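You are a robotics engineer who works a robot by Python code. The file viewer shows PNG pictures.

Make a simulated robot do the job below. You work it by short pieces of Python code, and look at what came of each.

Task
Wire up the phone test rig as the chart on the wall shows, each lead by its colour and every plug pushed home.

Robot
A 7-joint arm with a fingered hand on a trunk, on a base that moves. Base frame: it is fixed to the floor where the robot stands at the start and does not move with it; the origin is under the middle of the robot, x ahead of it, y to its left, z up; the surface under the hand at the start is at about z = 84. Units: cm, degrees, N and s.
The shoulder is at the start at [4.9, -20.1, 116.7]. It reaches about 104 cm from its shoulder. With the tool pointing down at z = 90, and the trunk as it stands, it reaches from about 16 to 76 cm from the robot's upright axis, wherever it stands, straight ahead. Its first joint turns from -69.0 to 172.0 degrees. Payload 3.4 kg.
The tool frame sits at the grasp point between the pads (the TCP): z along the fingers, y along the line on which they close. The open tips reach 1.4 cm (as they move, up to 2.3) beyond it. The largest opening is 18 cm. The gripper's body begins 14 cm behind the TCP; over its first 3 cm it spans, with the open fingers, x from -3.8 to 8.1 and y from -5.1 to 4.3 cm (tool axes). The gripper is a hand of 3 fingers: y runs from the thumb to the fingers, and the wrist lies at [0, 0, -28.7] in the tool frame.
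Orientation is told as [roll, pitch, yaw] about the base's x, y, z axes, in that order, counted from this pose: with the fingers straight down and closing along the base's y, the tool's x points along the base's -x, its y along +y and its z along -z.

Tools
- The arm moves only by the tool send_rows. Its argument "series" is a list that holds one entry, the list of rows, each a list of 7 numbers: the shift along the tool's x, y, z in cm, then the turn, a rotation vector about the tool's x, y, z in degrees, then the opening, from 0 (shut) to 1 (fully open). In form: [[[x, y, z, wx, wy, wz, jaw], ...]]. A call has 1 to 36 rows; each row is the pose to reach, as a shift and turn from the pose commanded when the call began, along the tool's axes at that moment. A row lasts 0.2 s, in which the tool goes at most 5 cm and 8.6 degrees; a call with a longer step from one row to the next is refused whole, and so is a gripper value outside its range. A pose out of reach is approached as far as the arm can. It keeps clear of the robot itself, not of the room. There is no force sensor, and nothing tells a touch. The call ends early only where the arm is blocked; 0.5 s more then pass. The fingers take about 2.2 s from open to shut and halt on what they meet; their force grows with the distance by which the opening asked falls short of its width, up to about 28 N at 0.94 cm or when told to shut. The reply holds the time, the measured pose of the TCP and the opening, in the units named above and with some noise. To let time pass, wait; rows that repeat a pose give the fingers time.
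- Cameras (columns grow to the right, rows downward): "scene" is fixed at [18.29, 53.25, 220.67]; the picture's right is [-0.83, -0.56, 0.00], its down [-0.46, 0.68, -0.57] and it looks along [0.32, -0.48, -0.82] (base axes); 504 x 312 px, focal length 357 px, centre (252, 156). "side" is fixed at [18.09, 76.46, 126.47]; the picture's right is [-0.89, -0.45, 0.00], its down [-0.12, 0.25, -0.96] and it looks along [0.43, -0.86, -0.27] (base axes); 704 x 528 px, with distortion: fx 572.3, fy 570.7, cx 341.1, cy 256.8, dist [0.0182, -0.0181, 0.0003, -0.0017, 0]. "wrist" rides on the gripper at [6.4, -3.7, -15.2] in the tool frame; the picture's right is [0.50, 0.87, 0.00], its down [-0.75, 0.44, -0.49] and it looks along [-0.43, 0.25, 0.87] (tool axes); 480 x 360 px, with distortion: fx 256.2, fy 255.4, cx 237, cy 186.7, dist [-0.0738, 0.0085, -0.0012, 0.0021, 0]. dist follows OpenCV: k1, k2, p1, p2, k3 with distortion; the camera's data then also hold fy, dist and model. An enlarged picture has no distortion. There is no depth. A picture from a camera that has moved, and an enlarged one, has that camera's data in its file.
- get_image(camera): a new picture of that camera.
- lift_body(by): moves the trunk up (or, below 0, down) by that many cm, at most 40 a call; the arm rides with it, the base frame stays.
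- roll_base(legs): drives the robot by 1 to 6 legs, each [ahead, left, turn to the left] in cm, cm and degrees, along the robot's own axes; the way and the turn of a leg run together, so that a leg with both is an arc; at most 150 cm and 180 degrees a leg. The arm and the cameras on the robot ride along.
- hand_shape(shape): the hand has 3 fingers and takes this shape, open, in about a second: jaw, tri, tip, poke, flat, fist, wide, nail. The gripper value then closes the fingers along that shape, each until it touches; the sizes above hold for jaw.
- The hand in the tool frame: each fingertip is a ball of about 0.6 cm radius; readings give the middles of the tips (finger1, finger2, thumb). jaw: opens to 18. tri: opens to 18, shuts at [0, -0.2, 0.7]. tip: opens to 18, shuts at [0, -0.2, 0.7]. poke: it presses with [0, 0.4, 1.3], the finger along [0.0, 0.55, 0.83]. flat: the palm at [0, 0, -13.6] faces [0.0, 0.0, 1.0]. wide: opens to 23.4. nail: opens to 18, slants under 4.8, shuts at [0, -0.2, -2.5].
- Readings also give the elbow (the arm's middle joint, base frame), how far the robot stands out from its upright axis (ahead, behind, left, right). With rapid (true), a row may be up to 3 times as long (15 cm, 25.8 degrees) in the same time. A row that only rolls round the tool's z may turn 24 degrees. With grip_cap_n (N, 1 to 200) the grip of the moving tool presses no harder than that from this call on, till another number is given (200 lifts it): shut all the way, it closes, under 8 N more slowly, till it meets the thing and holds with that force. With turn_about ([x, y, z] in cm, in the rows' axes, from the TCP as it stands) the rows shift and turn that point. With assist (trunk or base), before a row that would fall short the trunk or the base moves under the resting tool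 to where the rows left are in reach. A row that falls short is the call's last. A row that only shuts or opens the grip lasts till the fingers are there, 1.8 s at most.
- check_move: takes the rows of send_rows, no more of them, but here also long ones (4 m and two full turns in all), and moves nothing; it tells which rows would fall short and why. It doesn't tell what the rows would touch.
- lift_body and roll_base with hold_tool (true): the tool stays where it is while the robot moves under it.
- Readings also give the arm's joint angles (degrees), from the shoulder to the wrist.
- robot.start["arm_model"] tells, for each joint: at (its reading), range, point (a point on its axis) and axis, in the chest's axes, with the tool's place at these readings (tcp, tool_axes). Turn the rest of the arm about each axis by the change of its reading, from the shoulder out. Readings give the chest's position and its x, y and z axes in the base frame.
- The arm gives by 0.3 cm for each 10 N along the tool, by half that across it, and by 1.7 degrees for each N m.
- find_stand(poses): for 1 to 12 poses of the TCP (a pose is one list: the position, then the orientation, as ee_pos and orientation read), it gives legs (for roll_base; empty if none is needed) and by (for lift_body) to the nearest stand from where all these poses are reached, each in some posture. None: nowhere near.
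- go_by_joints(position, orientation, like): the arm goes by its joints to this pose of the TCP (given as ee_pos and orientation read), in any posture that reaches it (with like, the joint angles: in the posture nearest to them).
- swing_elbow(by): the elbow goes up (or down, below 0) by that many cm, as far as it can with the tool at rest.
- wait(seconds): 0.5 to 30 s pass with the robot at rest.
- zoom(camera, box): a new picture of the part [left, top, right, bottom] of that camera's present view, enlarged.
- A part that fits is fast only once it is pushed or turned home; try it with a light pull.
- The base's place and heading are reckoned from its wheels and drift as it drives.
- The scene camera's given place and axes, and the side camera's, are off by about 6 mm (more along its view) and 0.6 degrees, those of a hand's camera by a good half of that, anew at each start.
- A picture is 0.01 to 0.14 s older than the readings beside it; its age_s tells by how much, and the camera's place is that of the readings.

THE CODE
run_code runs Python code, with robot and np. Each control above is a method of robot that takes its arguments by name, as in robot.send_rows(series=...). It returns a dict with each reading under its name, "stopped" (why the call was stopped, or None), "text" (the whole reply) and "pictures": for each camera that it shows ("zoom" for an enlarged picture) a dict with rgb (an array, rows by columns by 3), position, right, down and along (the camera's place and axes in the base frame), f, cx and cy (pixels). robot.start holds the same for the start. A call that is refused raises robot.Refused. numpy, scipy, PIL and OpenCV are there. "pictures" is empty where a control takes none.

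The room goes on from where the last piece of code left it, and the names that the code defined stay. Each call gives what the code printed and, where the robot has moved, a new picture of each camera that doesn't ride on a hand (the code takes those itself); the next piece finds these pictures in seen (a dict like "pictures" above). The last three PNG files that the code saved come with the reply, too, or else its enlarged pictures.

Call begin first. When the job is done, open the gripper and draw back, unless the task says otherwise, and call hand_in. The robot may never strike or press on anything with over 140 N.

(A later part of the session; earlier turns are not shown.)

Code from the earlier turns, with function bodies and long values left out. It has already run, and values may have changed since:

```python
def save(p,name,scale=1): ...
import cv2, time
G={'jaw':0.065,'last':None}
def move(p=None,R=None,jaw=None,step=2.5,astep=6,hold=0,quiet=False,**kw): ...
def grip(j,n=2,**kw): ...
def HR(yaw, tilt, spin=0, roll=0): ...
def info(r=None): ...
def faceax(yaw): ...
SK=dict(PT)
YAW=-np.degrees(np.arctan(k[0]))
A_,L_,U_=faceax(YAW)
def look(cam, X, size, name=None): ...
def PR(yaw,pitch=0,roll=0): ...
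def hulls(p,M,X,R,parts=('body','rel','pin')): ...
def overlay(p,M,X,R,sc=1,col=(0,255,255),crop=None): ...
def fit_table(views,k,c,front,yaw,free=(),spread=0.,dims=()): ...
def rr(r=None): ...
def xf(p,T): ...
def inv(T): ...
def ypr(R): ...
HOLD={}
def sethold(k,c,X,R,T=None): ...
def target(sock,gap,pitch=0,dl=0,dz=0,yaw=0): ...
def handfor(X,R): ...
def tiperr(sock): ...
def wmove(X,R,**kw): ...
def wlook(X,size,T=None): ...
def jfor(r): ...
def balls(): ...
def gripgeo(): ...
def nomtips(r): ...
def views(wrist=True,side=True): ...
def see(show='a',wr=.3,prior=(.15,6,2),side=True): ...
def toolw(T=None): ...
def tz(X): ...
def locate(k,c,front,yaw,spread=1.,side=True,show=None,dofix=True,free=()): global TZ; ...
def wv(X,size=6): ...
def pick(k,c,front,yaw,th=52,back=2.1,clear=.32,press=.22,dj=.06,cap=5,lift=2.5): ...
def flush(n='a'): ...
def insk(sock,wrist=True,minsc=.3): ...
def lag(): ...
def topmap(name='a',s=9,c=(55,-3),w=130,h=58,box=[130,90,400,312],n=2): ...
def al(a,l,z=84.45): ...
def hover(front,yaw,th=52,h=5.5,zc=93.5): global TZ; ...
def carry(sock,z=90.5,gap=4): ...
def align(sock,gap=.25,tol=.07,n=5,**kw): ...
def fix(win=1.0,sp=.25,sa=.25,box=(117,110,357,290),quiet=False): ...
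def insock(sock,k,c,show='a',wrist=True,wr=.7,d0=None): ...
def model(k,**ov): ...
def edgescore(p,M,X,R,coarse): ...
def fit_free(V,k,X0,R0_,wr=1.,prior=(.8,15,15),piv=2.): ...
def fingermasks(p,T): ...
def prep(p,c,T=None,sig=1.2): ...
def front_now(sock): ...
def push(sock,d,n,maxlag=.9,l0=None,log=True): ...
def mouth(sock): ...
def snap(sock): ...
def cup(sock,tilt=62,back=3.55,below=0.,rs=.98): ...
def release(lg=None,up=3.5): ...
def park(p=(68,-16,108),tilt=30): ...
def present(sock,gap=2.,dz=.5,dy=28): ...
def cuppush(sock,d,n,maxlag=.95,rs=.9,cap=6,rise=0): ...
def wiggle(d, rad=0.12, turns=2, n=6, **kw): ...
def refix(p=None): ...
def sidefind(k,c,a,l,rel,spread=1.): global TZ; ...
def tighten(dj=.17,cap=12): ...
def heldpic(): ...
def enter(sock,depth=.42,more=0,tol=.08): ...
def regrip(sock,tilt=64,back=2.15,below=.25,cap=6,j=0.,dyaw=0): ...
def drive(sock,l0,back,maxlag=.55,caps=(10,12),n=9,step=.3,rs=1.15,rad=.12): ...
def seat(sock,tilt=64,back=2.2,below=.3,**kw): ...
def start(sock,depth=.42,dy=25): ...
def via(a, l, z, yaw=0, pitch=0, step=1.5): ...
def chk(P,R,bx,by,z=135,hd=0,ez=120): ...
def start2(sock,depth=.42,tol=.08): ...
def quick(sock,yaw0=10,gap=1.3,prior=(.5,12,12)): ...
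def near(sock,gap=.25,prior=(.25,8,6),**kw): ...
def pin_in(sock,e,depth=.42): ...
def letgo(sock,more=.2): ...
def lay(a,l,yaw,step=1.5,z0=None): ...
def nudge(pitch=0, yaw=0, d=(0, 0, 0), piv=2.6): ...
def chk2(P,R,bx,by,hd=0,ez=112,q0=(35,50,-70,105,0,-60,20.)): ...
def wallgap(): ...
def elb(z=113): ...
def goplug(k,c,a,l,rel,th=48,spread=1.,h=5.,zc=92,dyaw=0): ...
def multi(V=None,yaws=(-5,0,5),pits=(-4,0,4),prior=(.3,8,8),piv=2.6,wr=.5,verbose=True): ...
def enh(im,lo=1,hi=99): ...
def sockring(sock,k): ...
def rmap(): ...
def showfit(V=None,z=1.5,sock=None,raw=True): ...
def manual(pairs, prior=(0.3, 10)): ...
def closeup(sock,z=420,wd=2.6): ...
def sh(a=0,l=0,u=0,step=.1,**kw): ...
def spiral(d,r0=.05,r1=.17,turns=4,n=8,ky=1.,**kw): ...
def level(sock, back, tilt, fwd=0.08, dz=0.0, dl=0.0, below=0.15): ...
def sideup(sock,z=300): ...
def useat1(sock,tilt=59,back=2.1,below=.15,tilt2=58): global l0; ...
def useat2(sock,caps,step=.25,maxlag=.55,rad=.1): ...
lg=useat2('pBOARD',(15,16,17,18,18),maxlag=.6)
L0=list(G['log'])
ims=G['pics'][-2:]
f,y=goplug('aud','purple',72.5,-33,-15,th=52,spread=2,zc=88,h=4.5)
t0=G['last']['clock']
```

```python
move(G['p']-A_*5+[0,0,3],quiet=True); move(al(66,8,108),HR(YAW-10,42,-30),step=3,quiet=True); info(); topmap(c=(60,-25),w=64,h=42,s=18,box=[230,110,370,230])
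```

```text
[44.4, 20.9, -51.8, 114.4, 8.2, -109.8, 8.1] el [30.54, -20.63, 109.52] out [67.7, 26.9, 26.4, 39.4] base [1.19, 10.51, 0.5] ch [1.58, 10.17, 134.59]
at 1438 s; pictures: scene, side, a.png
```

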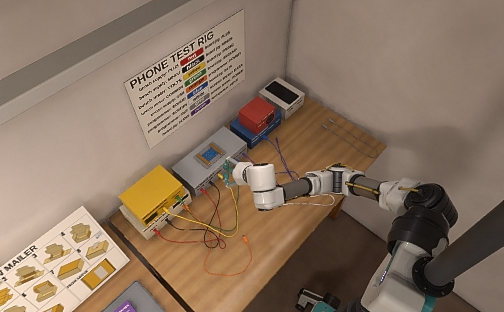

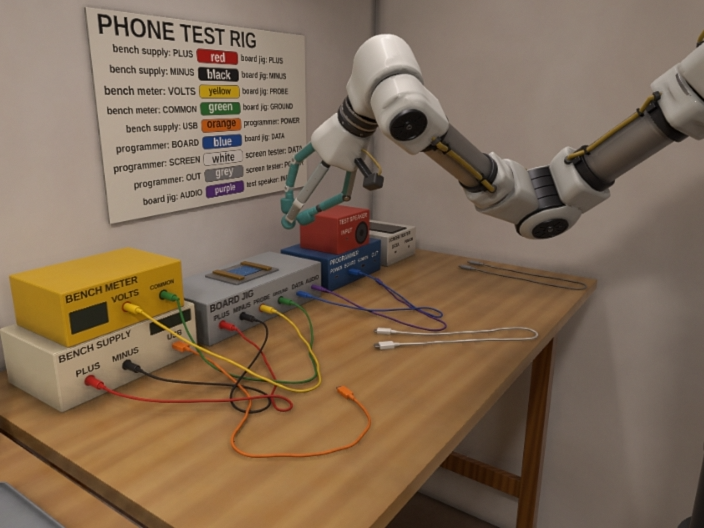

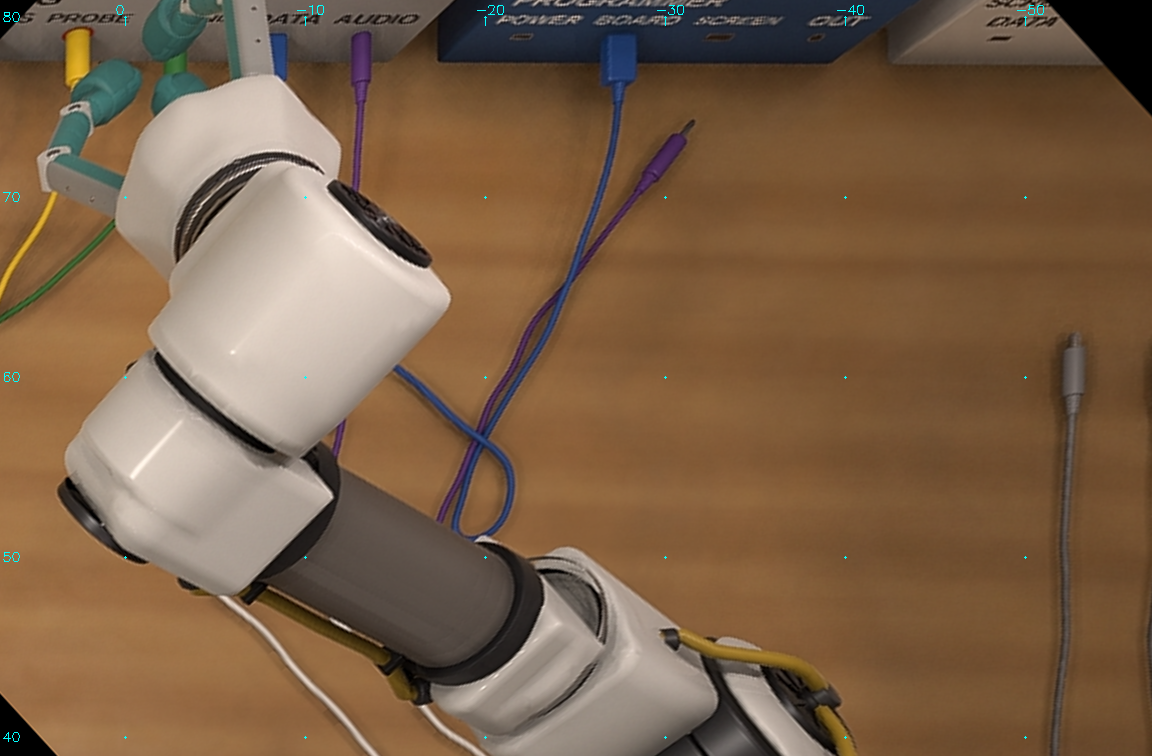

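```python
move(al(66,-25,99),HR(YAW-25,50,-30),step=3,quiet=True)
f,y=goplug('aud','purple',73.2,-30.9,-38,th=52,spread=1.2,zc=92,h=5)
pick('aud','purple',f,y,th=52,back=1.9,press=.3,dj=.07,cap=2.5,lift=.8); ims=G['pics'][-1:]
via(68,-40,85.1,yaw=-55,step=2); via(59,-47.5,85.0,yaw=-72,step=2); ims.append(heldpic()); save(np.hstack(ims),'a.png'); info()
```

```text
side: a,l 73.6 -31.1 rel yaw -41.3 score -0.00
[23.6, 40.7, -37.6, 89.2, -6.3, -77.5, 24.7] el [18.0, -33.34, 108.03] out [68.2, 26.9, 26.4, 53.1] base [1.19, 10.51, 0.5] ch [1.54, 9.7, 134.62]
wall gap 24.2
plug [ 68.29 -41.51  84.39] (a,l 73.7 -30.9) yaw -46.4 score 0.50 {}
plug not found
Traceback (most recent call last):
  File "code216", line 2, in <module>
    f,y=goplug('aud','purple',73.2,-30.9,-38,th=52,spread=1.2,zc=92,h=5)
        ~~~~~~^^^^^^^^^^^^^^^^^^^^^^^^^^^^^^^^^^^^^^^^^^^^^^^^^^^^^^^^^^
  File "code160", line 10, in goplug
    try: f,y=locate(k,c,f,y,spread=.6)
             ~~~~~~^^^^^^^^^^^^^^^^^^^
  File "code54", line 11, in locate
    if sc<.7: save(np.hstack([cv2.resize(v['rgb'],(480,360)) for v in V]),'a.png'); raise RuntimeError('plug not found')
                                                                                    ^^^^^^^^^^^^^^^^^^^^^^^^^^^^^^^^^^^^
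RuntimeError: plug not found
at 1443 s; pictures: scene, side, a.png
```

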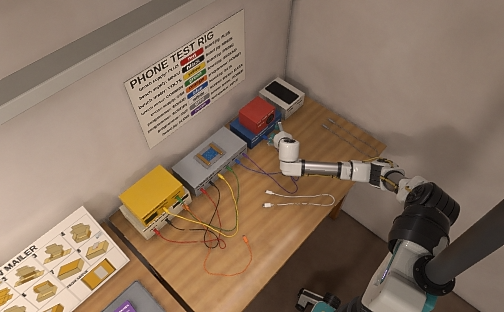

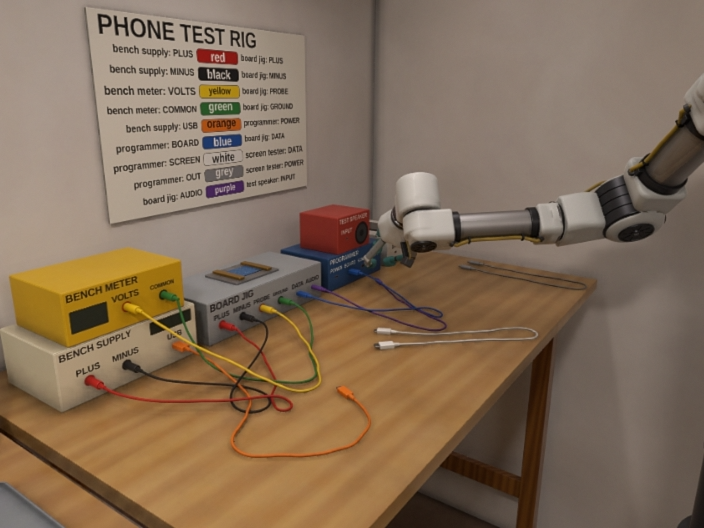

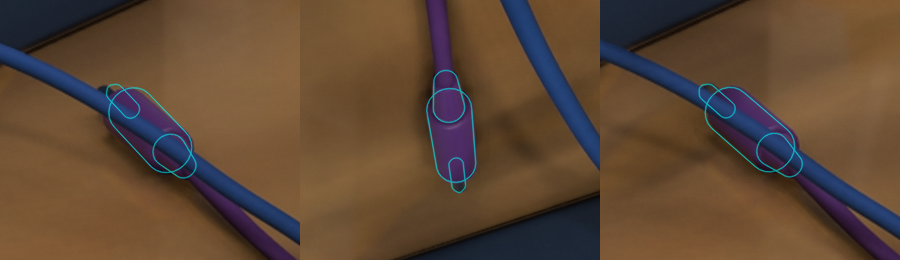

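```python
f=np.array([68.29,-41.51,84.39]); y=-46.4
pick('aud','purple',f,y,th=50,back=1.85,press=.3,dj=.07,cap=2.5,lift=.8); ims=G['pics'][-2:]
via(68,-40,85.1,yaw=-52,step=2); via(59,-47.5,85.0,yaw=-70,step=2); ims.append(heldpic()); save(np.hstack(ims),'a.png'); info()
```

```text
centre -0.24 axial 0.08 yaw 0.5 sc 0.94; ez 0.04 down [0.24 0.11 0.42] [0.66 2.52 0.76] [1.66 1.63 1.48]
closed [1.09 0.76 1.02] lifted [1.01 0.84 1.14]
via 68 -40 85.1 [1.01 0.84 1.14]
via 59 -47.5 85.0 [1.01 0.84 1.14]
[10.2, 47.3, -25.5, 90.2, -0.6, -88.5, 40.6] el [11.02, -36.94, 108.4] out [54.7, 27.0, 26.4, 66.8] base [1.19, 10.51, 0.5] ch [1.44, 9.7, 134.55]
at 1455 s; pictures: scene, side, a.png
```

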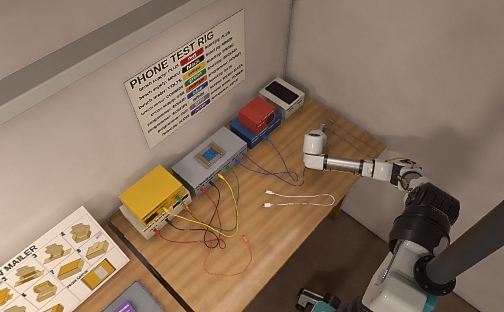

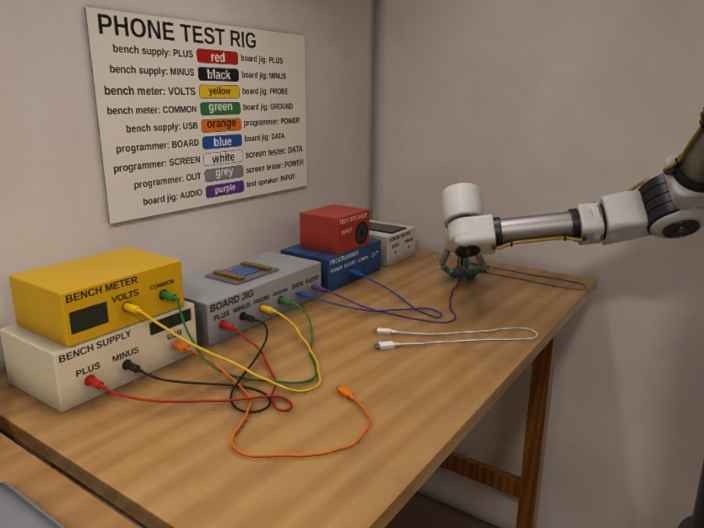

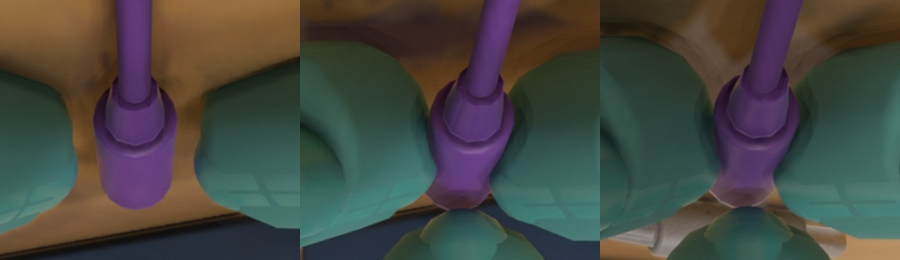

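```python
via(66,-39,85.1,yaw=-25,step=2); lay(72,-32,-5,step=1.6); sh(-3,0,2,step=1.5)
f,y=goplug('aud','purple',72,-32.3,-12,th=52,spread=2,zc=88,h=5)
w=look('side',al(62,-26,85),36); G['log']=G['pics']+[cv2.resize(w['rgb'],(520,390))]; flush()
```

```text
via 66 -39 85.1 [1.01 0.84 1.14]
via 72 -32 85.29100000000001 [1.01 0.84 1.14]
via 72 -32 84.54100000000001 [1.01 0.84 1.14]
side: a,l 72.1 -32.3 rel yaw -12.2 score 1.07
[8.4, 60.8, -33.0, 99.1, 4.4, -45.5, 13.4] el [9.36, -42.28, 114.64] out [66.2, 27.0, 26.4, 61.7] base [1.19, 10.51, 0.5] ch [1.53, 9.7, 134.65]
wall gap 14.1
plug [ 66.45 -42.45  84.39] (a,l 72.0 -32.1) yaw -20.6 score 0.97 {}
at 1466 s; pictures: scene, side, a.png
```

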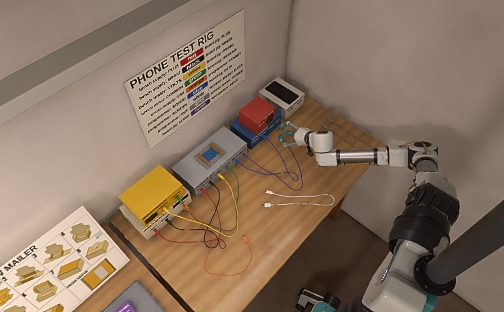

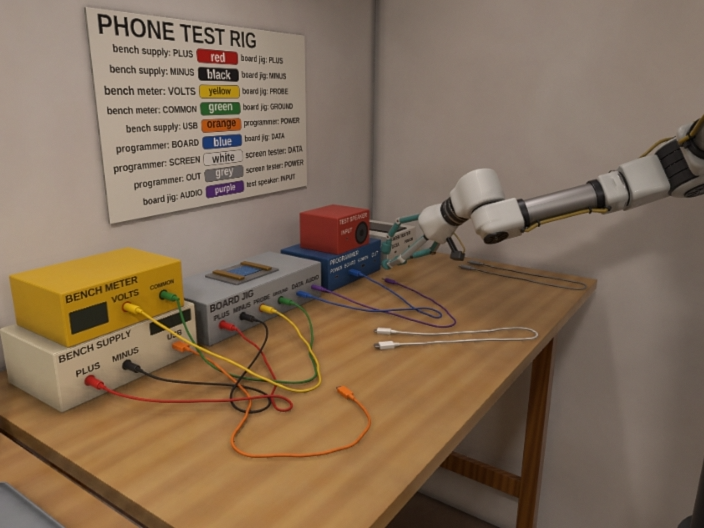

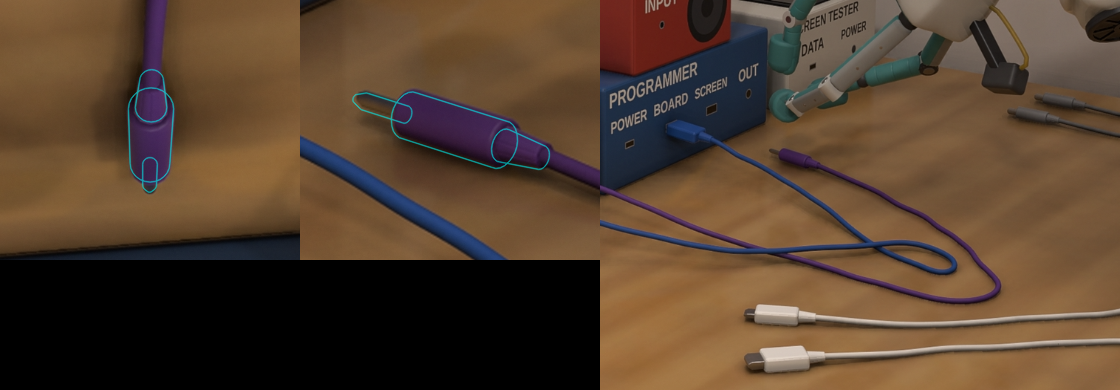

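```python
pick('aud','purple',f,y,th=53,back=1.95,press=.35,dj=.09,cap=2.5,lift=.8); t0=G['last']['clock']
G['wide']=False; move(*handfor(*target('kINPUT',.6,dz=.05,dl=.08)),step=2,astep=6,quiet=True)
see(None,wr=.5,prior=(.3,10,8)); gripgeo(); tiperr('kINPUT'); save(showfit(sock='kINPUT'),'a.png'); print(G['last']['clock']-t0)
```

```text
centre -0.11 axial 0.14 yaw 0.2 sc 0.85; ez 0.02 down [0.18 0.17 0.55] [0.81 2.76 0.81] [1.67 1.63 1.54]
closed [1.17 0.56 0.89] lifted [1.24 0.76 1.07]
  in hand [-0.03 -0.46  0.11] [-7.53  0.9 ] ypr [ 1.34 -7.7   0.06] [-0.03, -0.06]
  pinch 1.91 behind, 0.17 above axis; top tip 1.09 behind, 1.48 above; lean 58.5
  tip depth,left,up [-0.51 -0.37 -0.32] r [1.02 0.98 1.07]
2.0
at 1477 s; pictures: scene, side, a.png
```

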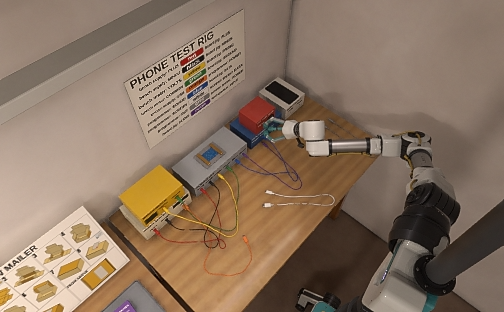

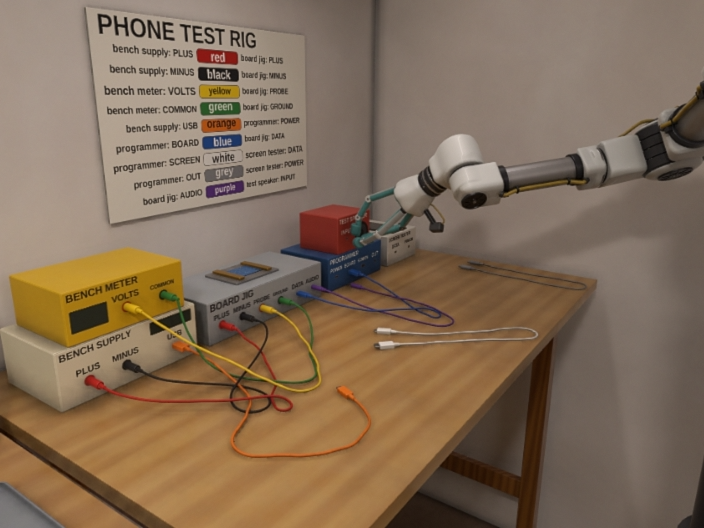

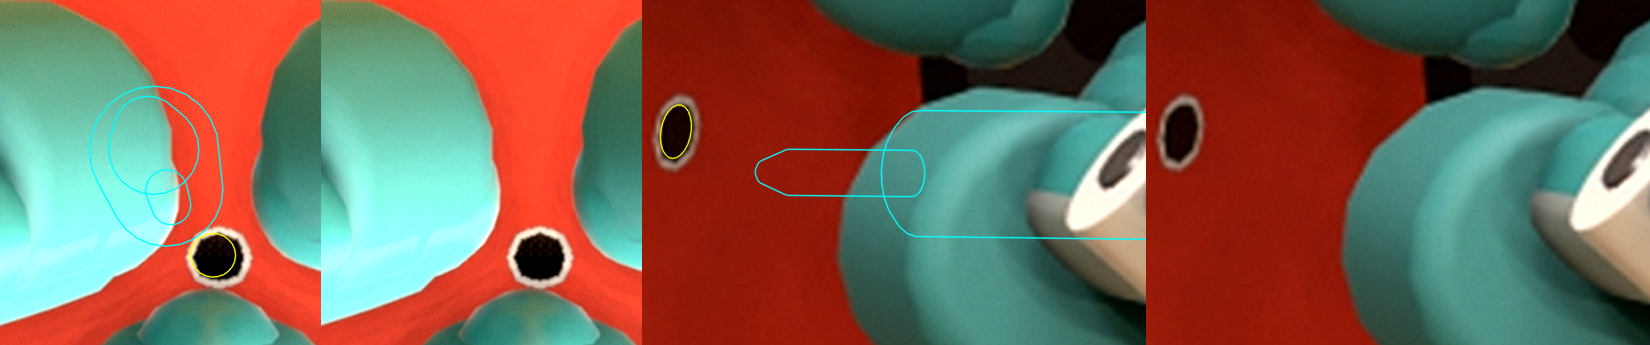

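```python
move(G['p']-A_*4+[0,0,-1],quiet=True); G['Tn']=fix(quiet=True)[0]
a=look('side',al(69,-22,85),16); w=wlook(al(69,-22,84.5),20,G['Tn'])
save(np.hstack([cv2.resize(enh(a['rgb']),(693,520)),cv2.resize(enh(w['rgb']),(693,520))]),'a.png')
```

```text
at 1477 s; pictures: scene, side, a.png
```

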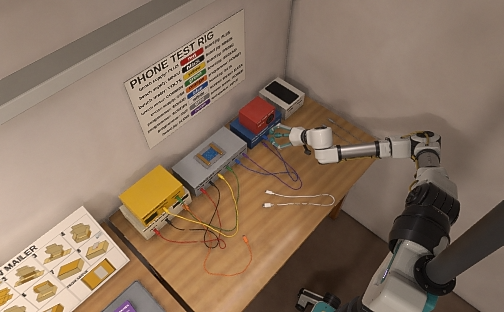

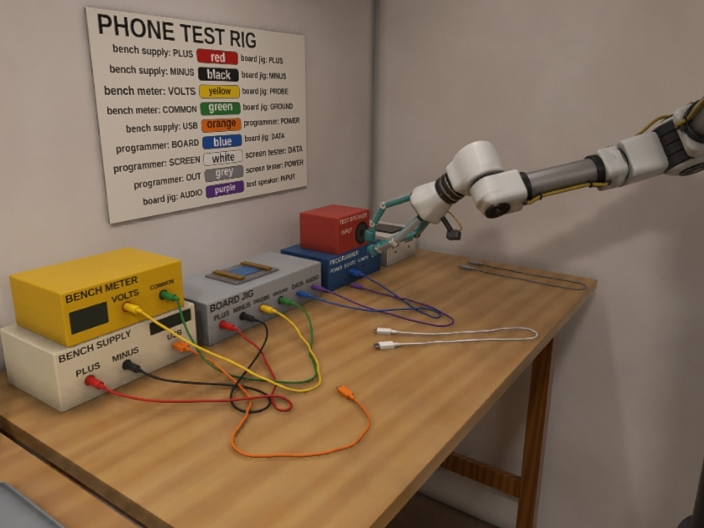

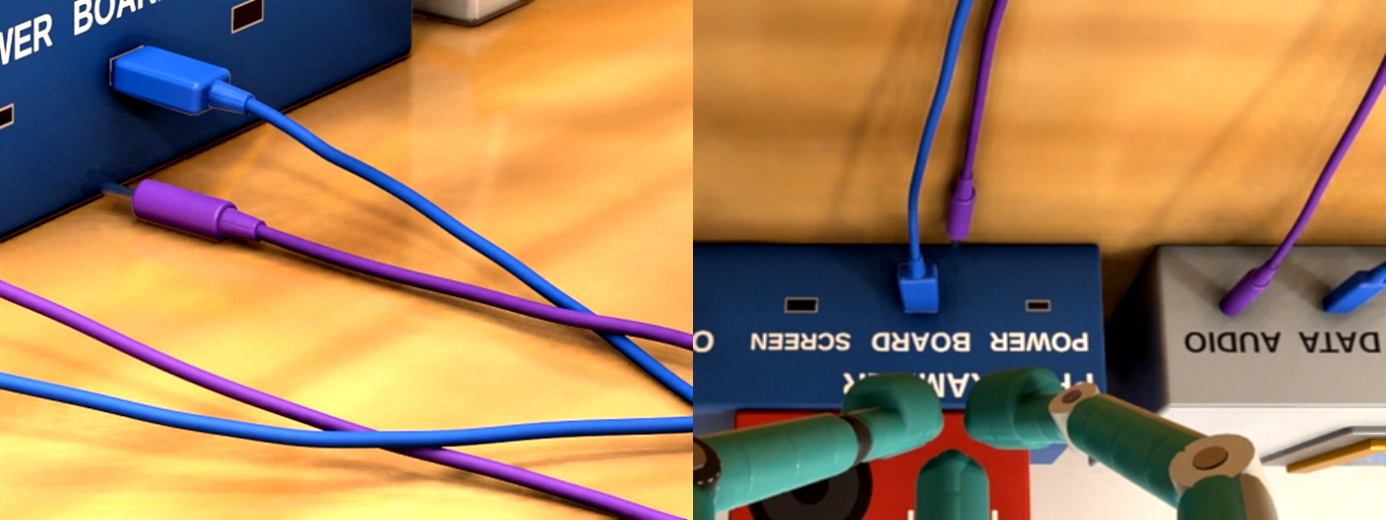

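```python
move(al(60,-12,97),HR(YAW+15,48,-30),step=3,quiet=True)
f,y=goplug('C','white',57,-6,34,th=50,spread=1.5,zc=92,h=5); info()
```

```text
side: a,l 57.8 -5.6 rel yaw 26.6 score 1.15
[1.8, 66.1, -44.0, 123.5, 0.7, -36.5, 0.2] el [6.43, -43.64, 117.14] out [56.0, 27.0, 26.4, 63.3] base [1.19, 10.51, 0.5] ch [1.45, 9.71, 134.77]
wall gap 12.3
plug [ 56.25 -13.96  84.26] (a,l 57.7 -5.4) yaw 17.2 score 0.88 {}
[1.8, 66.1, -44.0, 123.5, 0.7, -36.5, 0.2] el [6.43, -43.64, 117.14] out [56.0, 27.0, 26.4, 63.3] base [1.19, 10.51, 0.5] ch [1.45, 9.71, 134.77]
at 1482 s; pictures: scene, side, a.png
```

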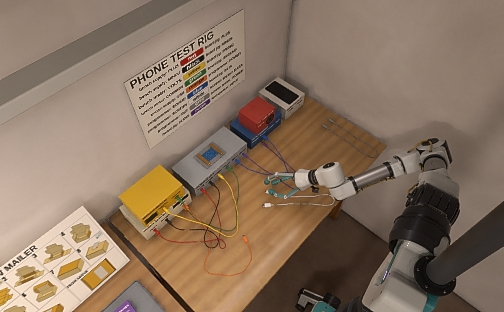

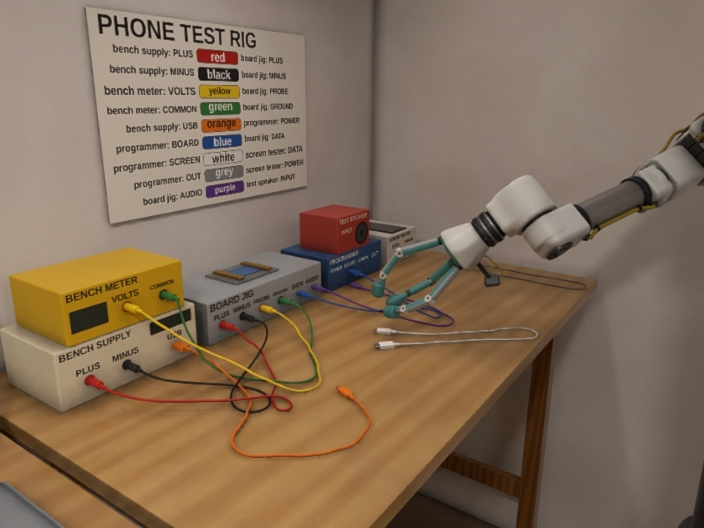

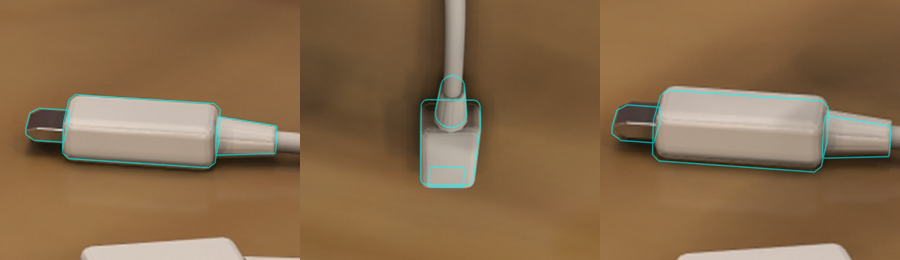

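```python
pick('C','white',f,y,th=51,back=1.95,press=.3,dj=.1,cap=4.5,lift=1.5); ims=G['pics'][-1:]
via(55,-9,92,yaw=22,step=2); ims.append(heldpic()); via(57,-24,94,yaw=0,step=2.5); ims.append(heldpic()); via(62,-36,90,yaw=-20,step=2.5); ims.append(heldpic()); lay(64.5,-37,-24,step=1.5)
save(np.hstack(ims),'a.png'); sh(-2,8,8,step=2.5); info()
```

```text
centre 0.04 axial 0.51 yaw 0.5 sc 0.59; ez -0.05 down [ 0.25 -0.02  0.41] [0.77 2.9  0.84] [1.9  1.83 1.73]
closed [1.33 0.55 1.22] lifted [1.28 0.89 1.21]
via 55 -9 92 [1.28 0.89 1.21]
via 57 -24 94 [1.28 0.89 1.21]
via 62 -36 90 [1.28 0.89 1.21]
via 64.5 -37 85.19600000000001 [1.28 0.89 1.21]
via 64.5 -37 84.44600000000001 [1.28 0.89 1.21]
[3.5, 65.9, -31.4, 122.9, 4.7, -74.0, 26.5] el [7.44, -44.09, 117.23] out [57.5, 27.0, 26.4, 63.7] base [1.19, 10.51, 0.5] ch [1.36, 9.74, 134.54]
at 1503 s; pictures: scene, side, a.png
```

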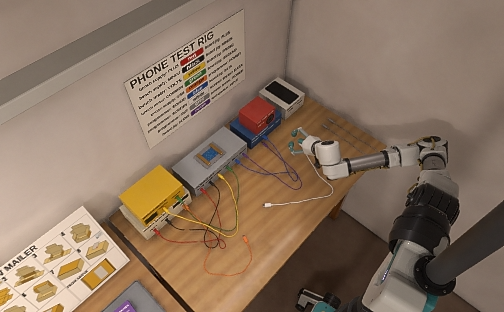

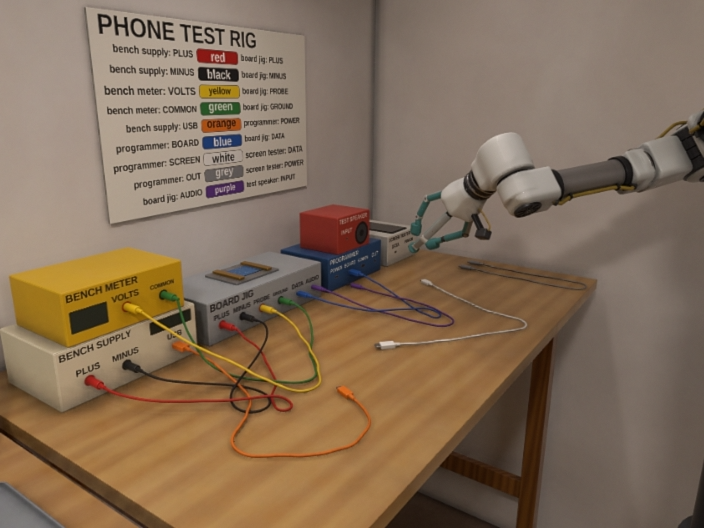

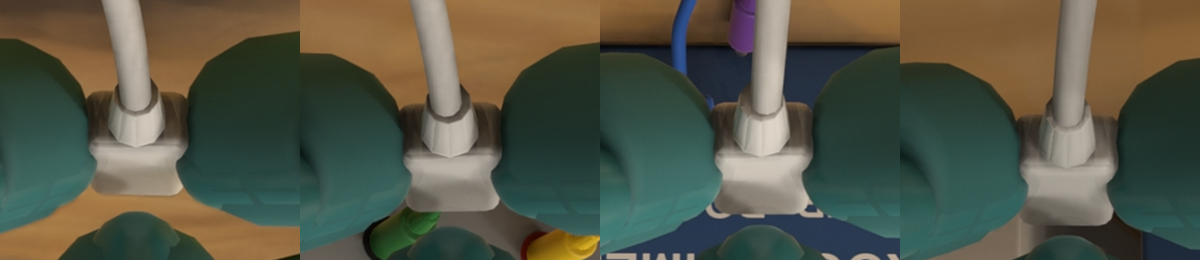

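```python
fW,yW=goplug('C','white',64.5,-37,-24,th=50,spread=1.2,zc=91,h=5); pw=G['pics']
f,y=sidefind('aud','purple',76.3,-24.2,0,spread=1.2)
hover(f,YAW-20,th=46,h=7,zc=93); f,y=locate('aud','purple',f,y,spread=.6); G['log']=pw+G['pics']; flush()
g=insock('pBOARD','A','blue',show='b'); print(SK['pBOARD']@L_)
```

```text
side: a,l 64.8 -37.1 rel yaw -25.6 score 0.94
[-1.7, 66.2, -29.1, 107.8, 1.3, -57.9, 28.8] el [6.0, -44.38, 117.46] out [58.6, 27.0, 26.4, 63.6] base [1.19, 10.51, 0.5] ch [1.36, 9.69, 134.54]
wall gap 11.5
plug [ 58.62 -46.18  84.3 ] (a,l 64.8 -36.9) yaw -35.0 score 0.88 {}
side: a,l 76.4 -24.4 rel yaw -5.3 score 1.08
[27.3, 47.5, -41.0, 95.7, 10.0, -67.4, 8.8] el [18.49, -36.23, 111.38] out [72.2, 27.0, 26.4, 56.3] base [1.19, 10.51, 0.5] ch [1.57, 9.77, 134.81]
plug [ 71.86 -35.32  84.38] (a,l 76.3 -24.2) yaw -13.5 score 1.07 {}
pBOARD gap 0.09 (depth 0.81) yaw -0.2 pitch 4.5 roll 1.0 off [ 0.04 -0.01] [0.79, 0.7] [0.19, 0.11]
-25.837587016164186
at 1508 s; pictures: scene, side, a.png, b.png
```

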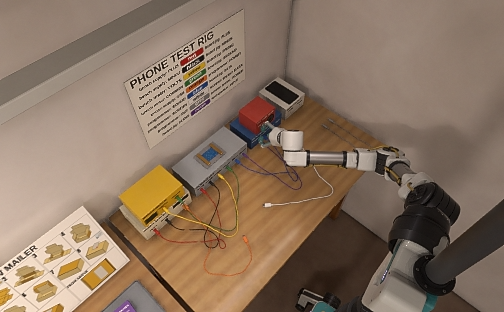

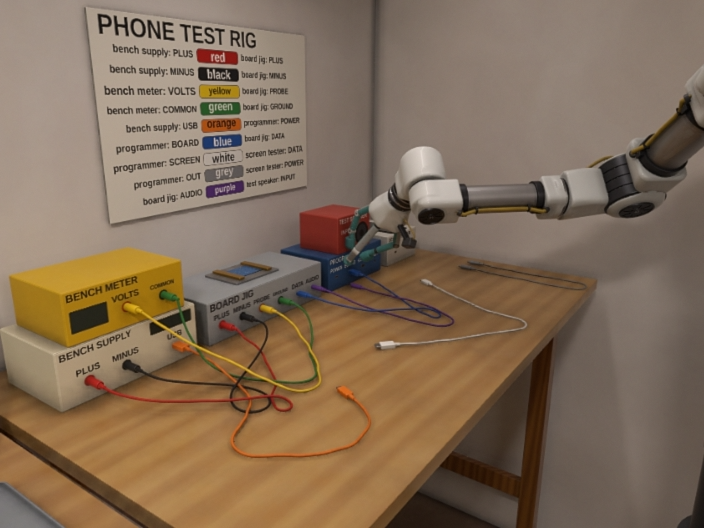

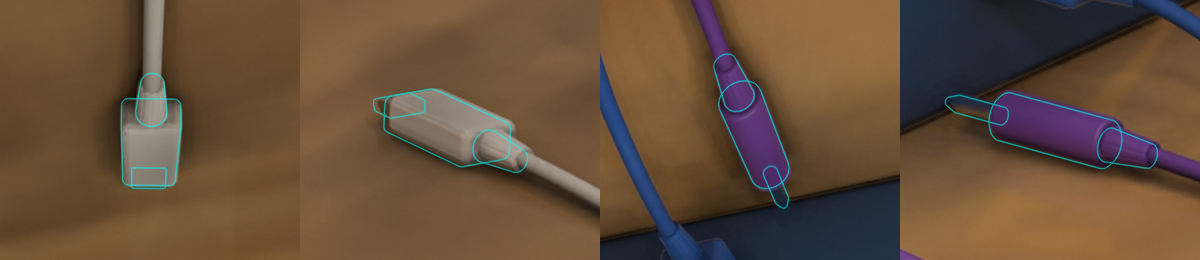

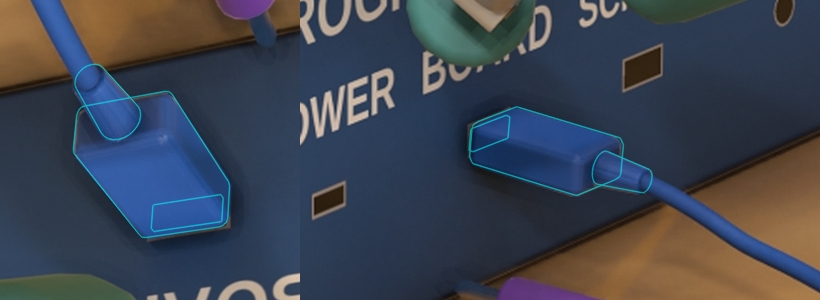

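```python
a_,l_,_=faceax(y); Pc=f-a_*5.6; TZ=tz(Pc); R_=HR(YAW-32,46,-30)
def tipsat(P,R_,rs=.6,zb=.75):
    # TCP for the pinch's middle at P (x,y), zb over the bench
    t=nomtips(rs); m=(t[0]+t[2])/2; return np.array([P[0],P[1],TZ+zb])-R_@m
wmove(tipsat(Pc,R_,zb=6),R_,quiet=True); grip(0.,3,grip_cap_n=10); print(rr())
wmove(tipsat(Pc,R_,zb=1.6),R_,quiet=True,step=1); G['Tn']=G['T']; im0=wv(Pc,8)
wmove(tipsat(Pc,R_,zb=.68),R_,quiet=True,step=.3); im1=wv(Pc,8)
Pd=Pc-A_*4.5+L_*4.5; wmove(tipsat(Pd,R_,zb=.68),R_,quiet=True,step=.8); im2=wv(Pd,8)
wmove(tipsat(Pd,R_,zb=5),R_,quiet=True,step=1)
w=look('side',al(69,-21,85),18); G['log']=[im0,im1,im2,cv2.resize(enh(w['rgb']),(480,360))]; flush()
```

```text
[0.52 0.51 0.5 ]
at 1518 s; pictures: scene, side, a.png
```

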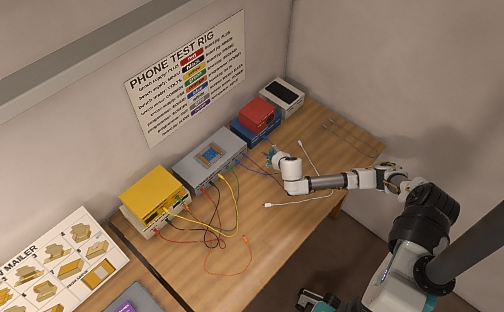

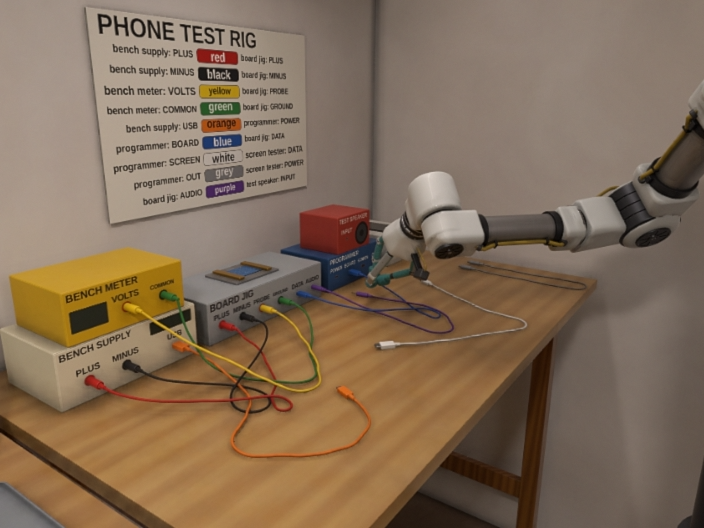

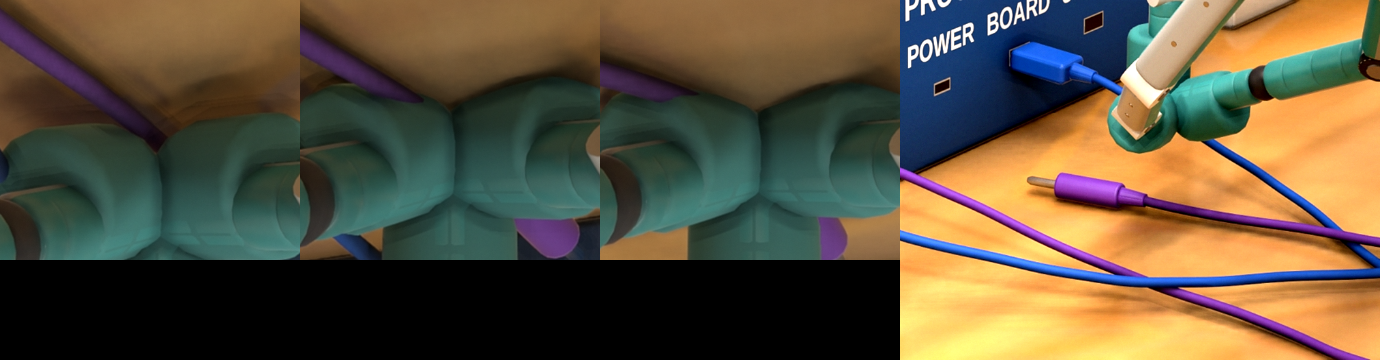

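```python
f,y=goplug('aud','purple',71.5,-19.5,10,th=52,spread=2,zc=89,h=5)
pick('aud','purple',f,y,th=52,back=1.85,press=.3,dj=.07,cap=2.5,lift=1.)
aW,lW,_=faceax(yW); Pf=fW+aW*2.3; relW=yW-YAW; zt=tz(fW)
via(68,-23,87.0,yaw=0,step=2); via(Pf@A_,Pf@L_,86.2,yaw=relW,step=2.2)
G['V']=views(); save(np.hstack([showfit(raw=False),cv2.resize(enh(wlook(fW+aW*1,9,G['Tn'])['rgb']),(460,345))]),'a.png'); print(rr())
```

```text
side: a,l 72.2 -20.2 rel yaw 7.1 score 1.10
[14.4, 61.8, -42.8, 102.9, 7.9, -36.3, 3.7] el [10.69, -42.48, 115.53] out [67.8, 27.0, 26.4, 62.0] base [1.19, 10.51, 0.5] ch [1.47, 9.78, 134.75]
wall gap 14.1
plug [ 68.25 -30.49  84.38] (a,l 72.0 -20.0) yaw -0.6 score 0.94 {}
centre -0.09 axial 0.28 yaw 0.1 sc 0.80; ez 0.02 down [0.26 0.13 0.43] [0.66 2.66 0.8 ] [1.63 1.61 1.52]
closed [1.11 0.7  0.97] lifted [1.11 0.7  0.97]
via 68 -23 87.0 [1.   0.7  0.97]
via 66.90985195074597 -37.94854428979809 86.2 [1.   0.7  0.97]
[1.   0.7  0.97]
at 1532 s; pictures: scene, side, a.png
```

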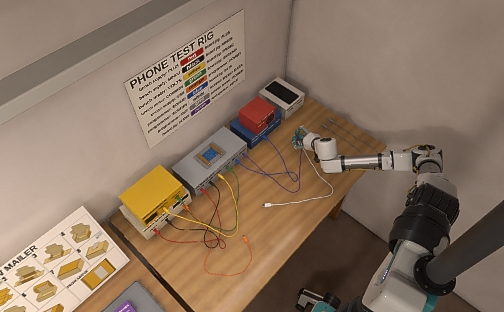

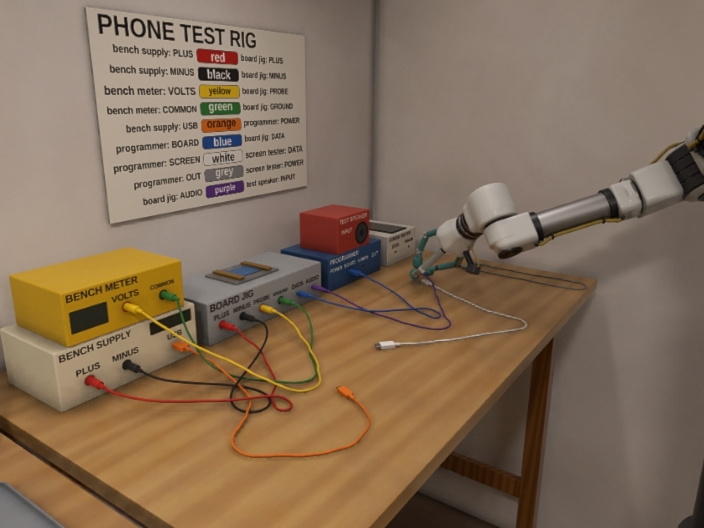

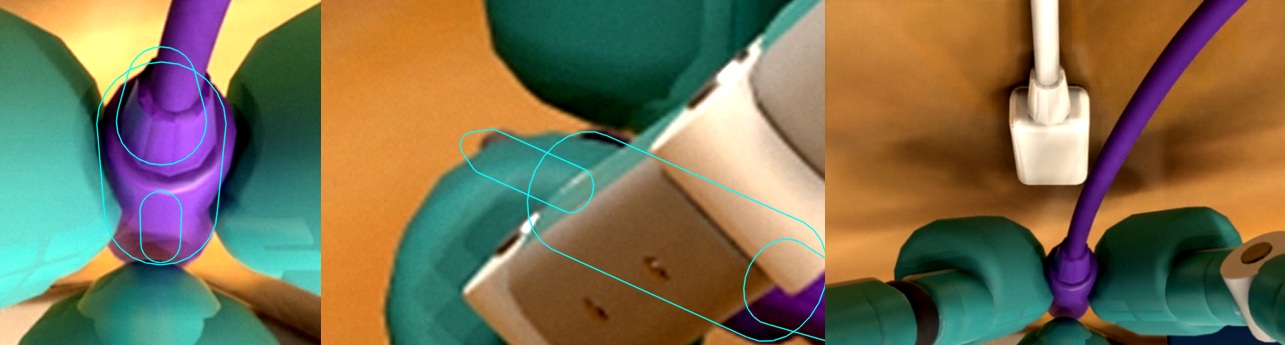

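```python
nudge(d=(0,.08,0)); X,R=G['plug']; d=X-Pf; print('along,left,up',d@aW,d@lW,X[2]-zt)
# the white plug as seen now, in the same fix
Xw,yw_,Rw,sc,ex,M=fit_table([wlook(fW-aW*1,6,G['Tn'])],'C','white',fW,yW); print('white now',(Xw-fW)@aW,(Xw-fW)@lW,yw_-yW,sc)
dl=(X-R[:,0]*2.6-Xw)@lW; print('rear offset',dl)
move(G['p']+G['T'][0].T@(-lW*(dl+.1)-aW*(d@aW)+U_*(zt+1.27-X[2])),step=.4,quiet=True); im0=enh(wlook(fW+aW*.6,6,G['T'])['rgb'])
grip(jfor(1.42),grip_cap_n=200); G['Tn']=fix(quiet=True)[0]
save(np.hstack([im0,enh(wlook(fW+aW*.6,6,G['Tn'])['rgb']),cv2.resize(enh(look('side',fW+aW*.5,9)['rgb']),(480,360))]),'a.png'); print(rr())
```

```text
along,left,up 0.32500744903028084 0.41174185571177296 2.286607110999313
white now 0.18949796677904626 0.014734310302052807 0.5031869463238436 0.9528658116732701
rear offset 0.37687672079346785
Traceback (most recent call last):
  File "code226", line 7, in <module>
    save(np.hstack([im0,enh(wlook(fW+aW*.6,6,G['Tn'])['rgb']),cv2.resize(enh(look('side',fW+aW*.5,9)['rgb']),(480,360))]),'a.png'); print(rr())
         ~~~~~~~~~^^^^^^^^^^^^^^^^^^^^^^^^^^^^^^^^^^^^^^^^^^^^^^^^^^^^^^^^^^^^^^^^^^^^^^^^^^^^^^^^^^^^^^^^^^^^^^^^^^^^^^^
ValueError: all the input array dimensions except for the concatenation axis must match exactly, but along dimension 0, the array at index 0 has size 358 and the array at index 2 has size 360
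at 1535 s; pictures: scene, side, 2691_zoom.png, 2692_zoom.png, 2693_zoom.png
```

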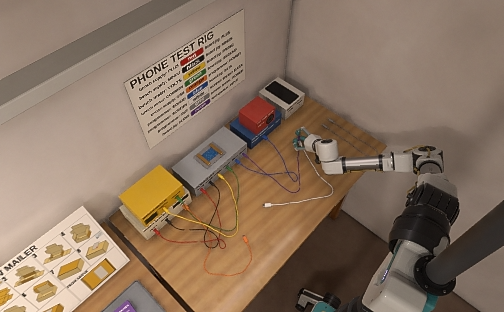

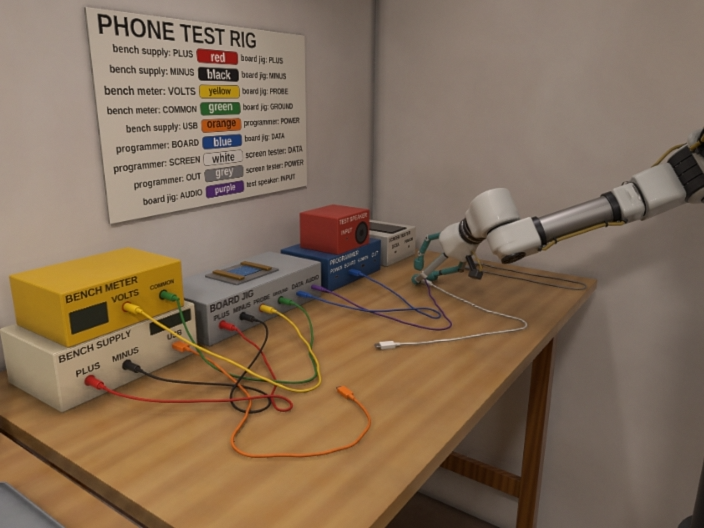

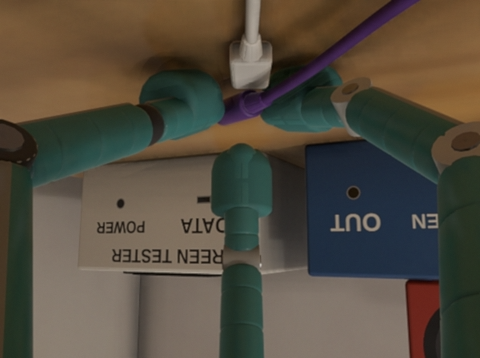

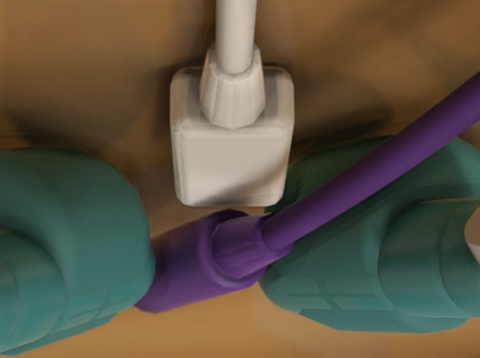

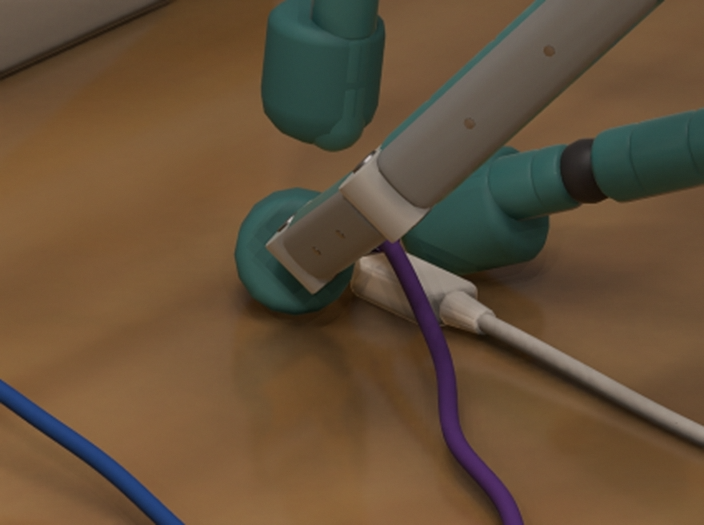

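```python
Rg=PR(yW-22,-17); rear=Xw+aW*(-.25)+lW*.05; rear[2]=zt+1.2; Xg=rear+Rg[:,0]*2.6
sethold('aud','purple',Xg,Rg,G['Tn']); G['V']=views(side=False); G['V']=[xf(prep(wlook(rear+Rg[:,0]*.8,6,G['Tn']),'purple',G['Tn']),inv((toolw(G['Tn'])[1],toolw(G['Tn'])[0])))]
multi(yaws=(-8,0,8),pits=(-4,4),prior=(.25,8,4)); X,R=G['plug']; print((X-Xw)@aW,(X-Xw)@lW,X[2]-zt,ypr(R)-[YAW,0,0])
save(overlay(G['V'][0],model('aud'),HOLD['X'],HOLD['R'],2,crop=(440,340)),'a.png')
```

```text
0.92 [0.46] [0.91] [-40.21  -8.54   2.4 ] [-0.35 -0.18  2.57]
   0.91 [0.46] [0.9] [-41.59  -7.95   2.14] [-0.38 -0.23  2.52]
   0.91 [0.48] [0.85] [-49.17  -6.47  -0.13] [-0.5  -0.5   2.34]
   0.89 [0.49] [0.8] [-54.48  -5.05  -1.94] [-0.58 -0.7   2.18]
  pinch 2.09 behind, 0.22 above axis; top tip 1.12 behind, 1.96 above; lean 56.1
2.268750807867123 -0.5506072864760571 0.8928387670979987 [-40.21  -8.54   2.4 ]
at 1535 s; pictures: a.png
```

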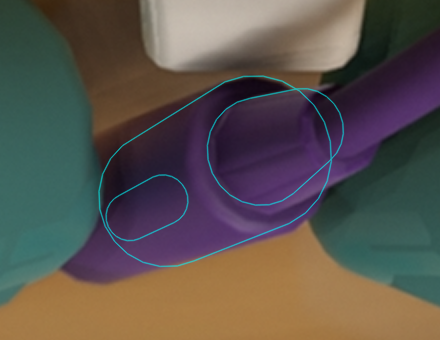

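```python
def panel(v,Z=2.):
    im=cv2.resize(enh(v['rgb']),None,fx=Z,fy=Z,interpolation=cv2.INTER_CUBIC); Mx=np.array([[Z,0,(Z-1)/2],[0,Z,(Z-1)/2]]); s=v['f']/((HOLD['X']-v['position'])@v['along'])
    return im,Mx,Z*s
def showbig(V=None,Z=1.6,draw=True):
    V=V or G['V']; G['panels']=[]; out=[]; x0=0
    for v in V:
        im,Mx,s=panel(v,Z*360/v['rgb'].shape[0])
        if draw:
            for H in hulls(v,model(HOLD['k']),HOLD['X'],HOLD['R']):
                P=np.asarray(H,float).reshape(-1,2)@Mx[:,:2].T+Mx[:,2]; cv2.polylines(im,[(P*16).astype('i4')],True,(0,255,255),1,cv2.LINE_AA,4)
        im=im[:int(Z*355)]; out.append(im); G['panels'].append((x0,x0+im.shape[1],v,Mx,s)); x0+=im.shape[1]
    return np.hstack(out)
save(showbig(Z=2,draw=False),'a.png')
```

```text
at 1535 s; pictures: a.png
```

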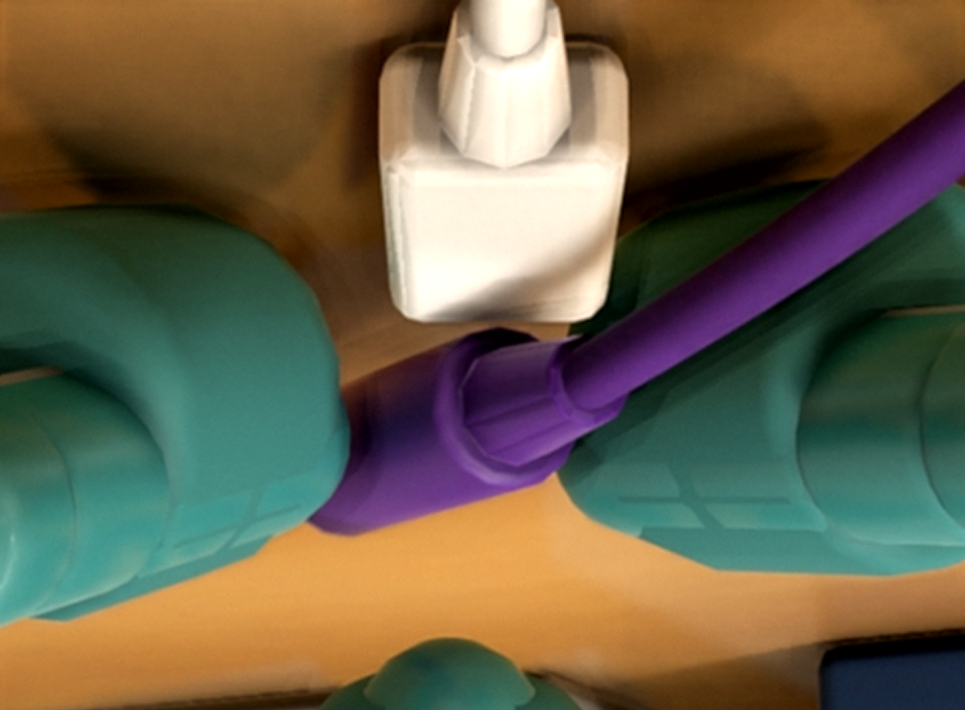

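```python
manual([((-2.6,0,0),(507,408)),((-3.6,0,0),(590,378)),((0,0,0),(338,466)),((-2.6,0,.475),(507,487)),((-2.6,0,-.475),(507,328))],prior=(.3,15)); gripgeo()
X,R=G['plug']
for b in(0,2.6,3.2): P=X-R[:,0]*b; print(b,'along,left,up',np.round([(P-Xw)@aW,(P-Xw)@lW,P[2]-zt],2))
print(balls())
P=X-R[:,0]*2.9; mv=-aW*((P-Xw)@aW+.45)-lW*((P-Xw)@lW+.1); print(mv)
move(G['p']+G['T'][0].T@mv,step=.2,quiet=True); sh(0,0,-.35,step=.15); G['Tn']=fix(quiet=True)[0]; c,Rt=toolw(G['Tn']); nudge()
G['V']=[xf(prep(wlook(G['plug'][0]-R[:,0]*1.8,6,G['Tn']),'purple',G['Tn']),inv((Rt,c)))]; save(showbig(Z=1.6),'a.png'); print(rr(),balls())
```

```text
manual [ -0.07  -0.12   0.07  -3.28 -11.73] rms 0.019 ypr [-52.12  -5.59   0.93]
  pinch 2.02 behind, 0.16 above axis; top tip 1.05 behind, 1.85 above; lean 48.4
0 along,left,up [ 2.05 -1.05  1.07]
2.6 along,left,up [-0.28  0.07  1.32]
3.2 along,left,up [-0.81  0.33  1.38]
[1.45 2.98 1.37]
[-0.09 -0.3   0.  ]
[1.5  1.35 1.52] [1.09 2.7  0.97]
at 1537 s; pictures: scene, side, a.png
```

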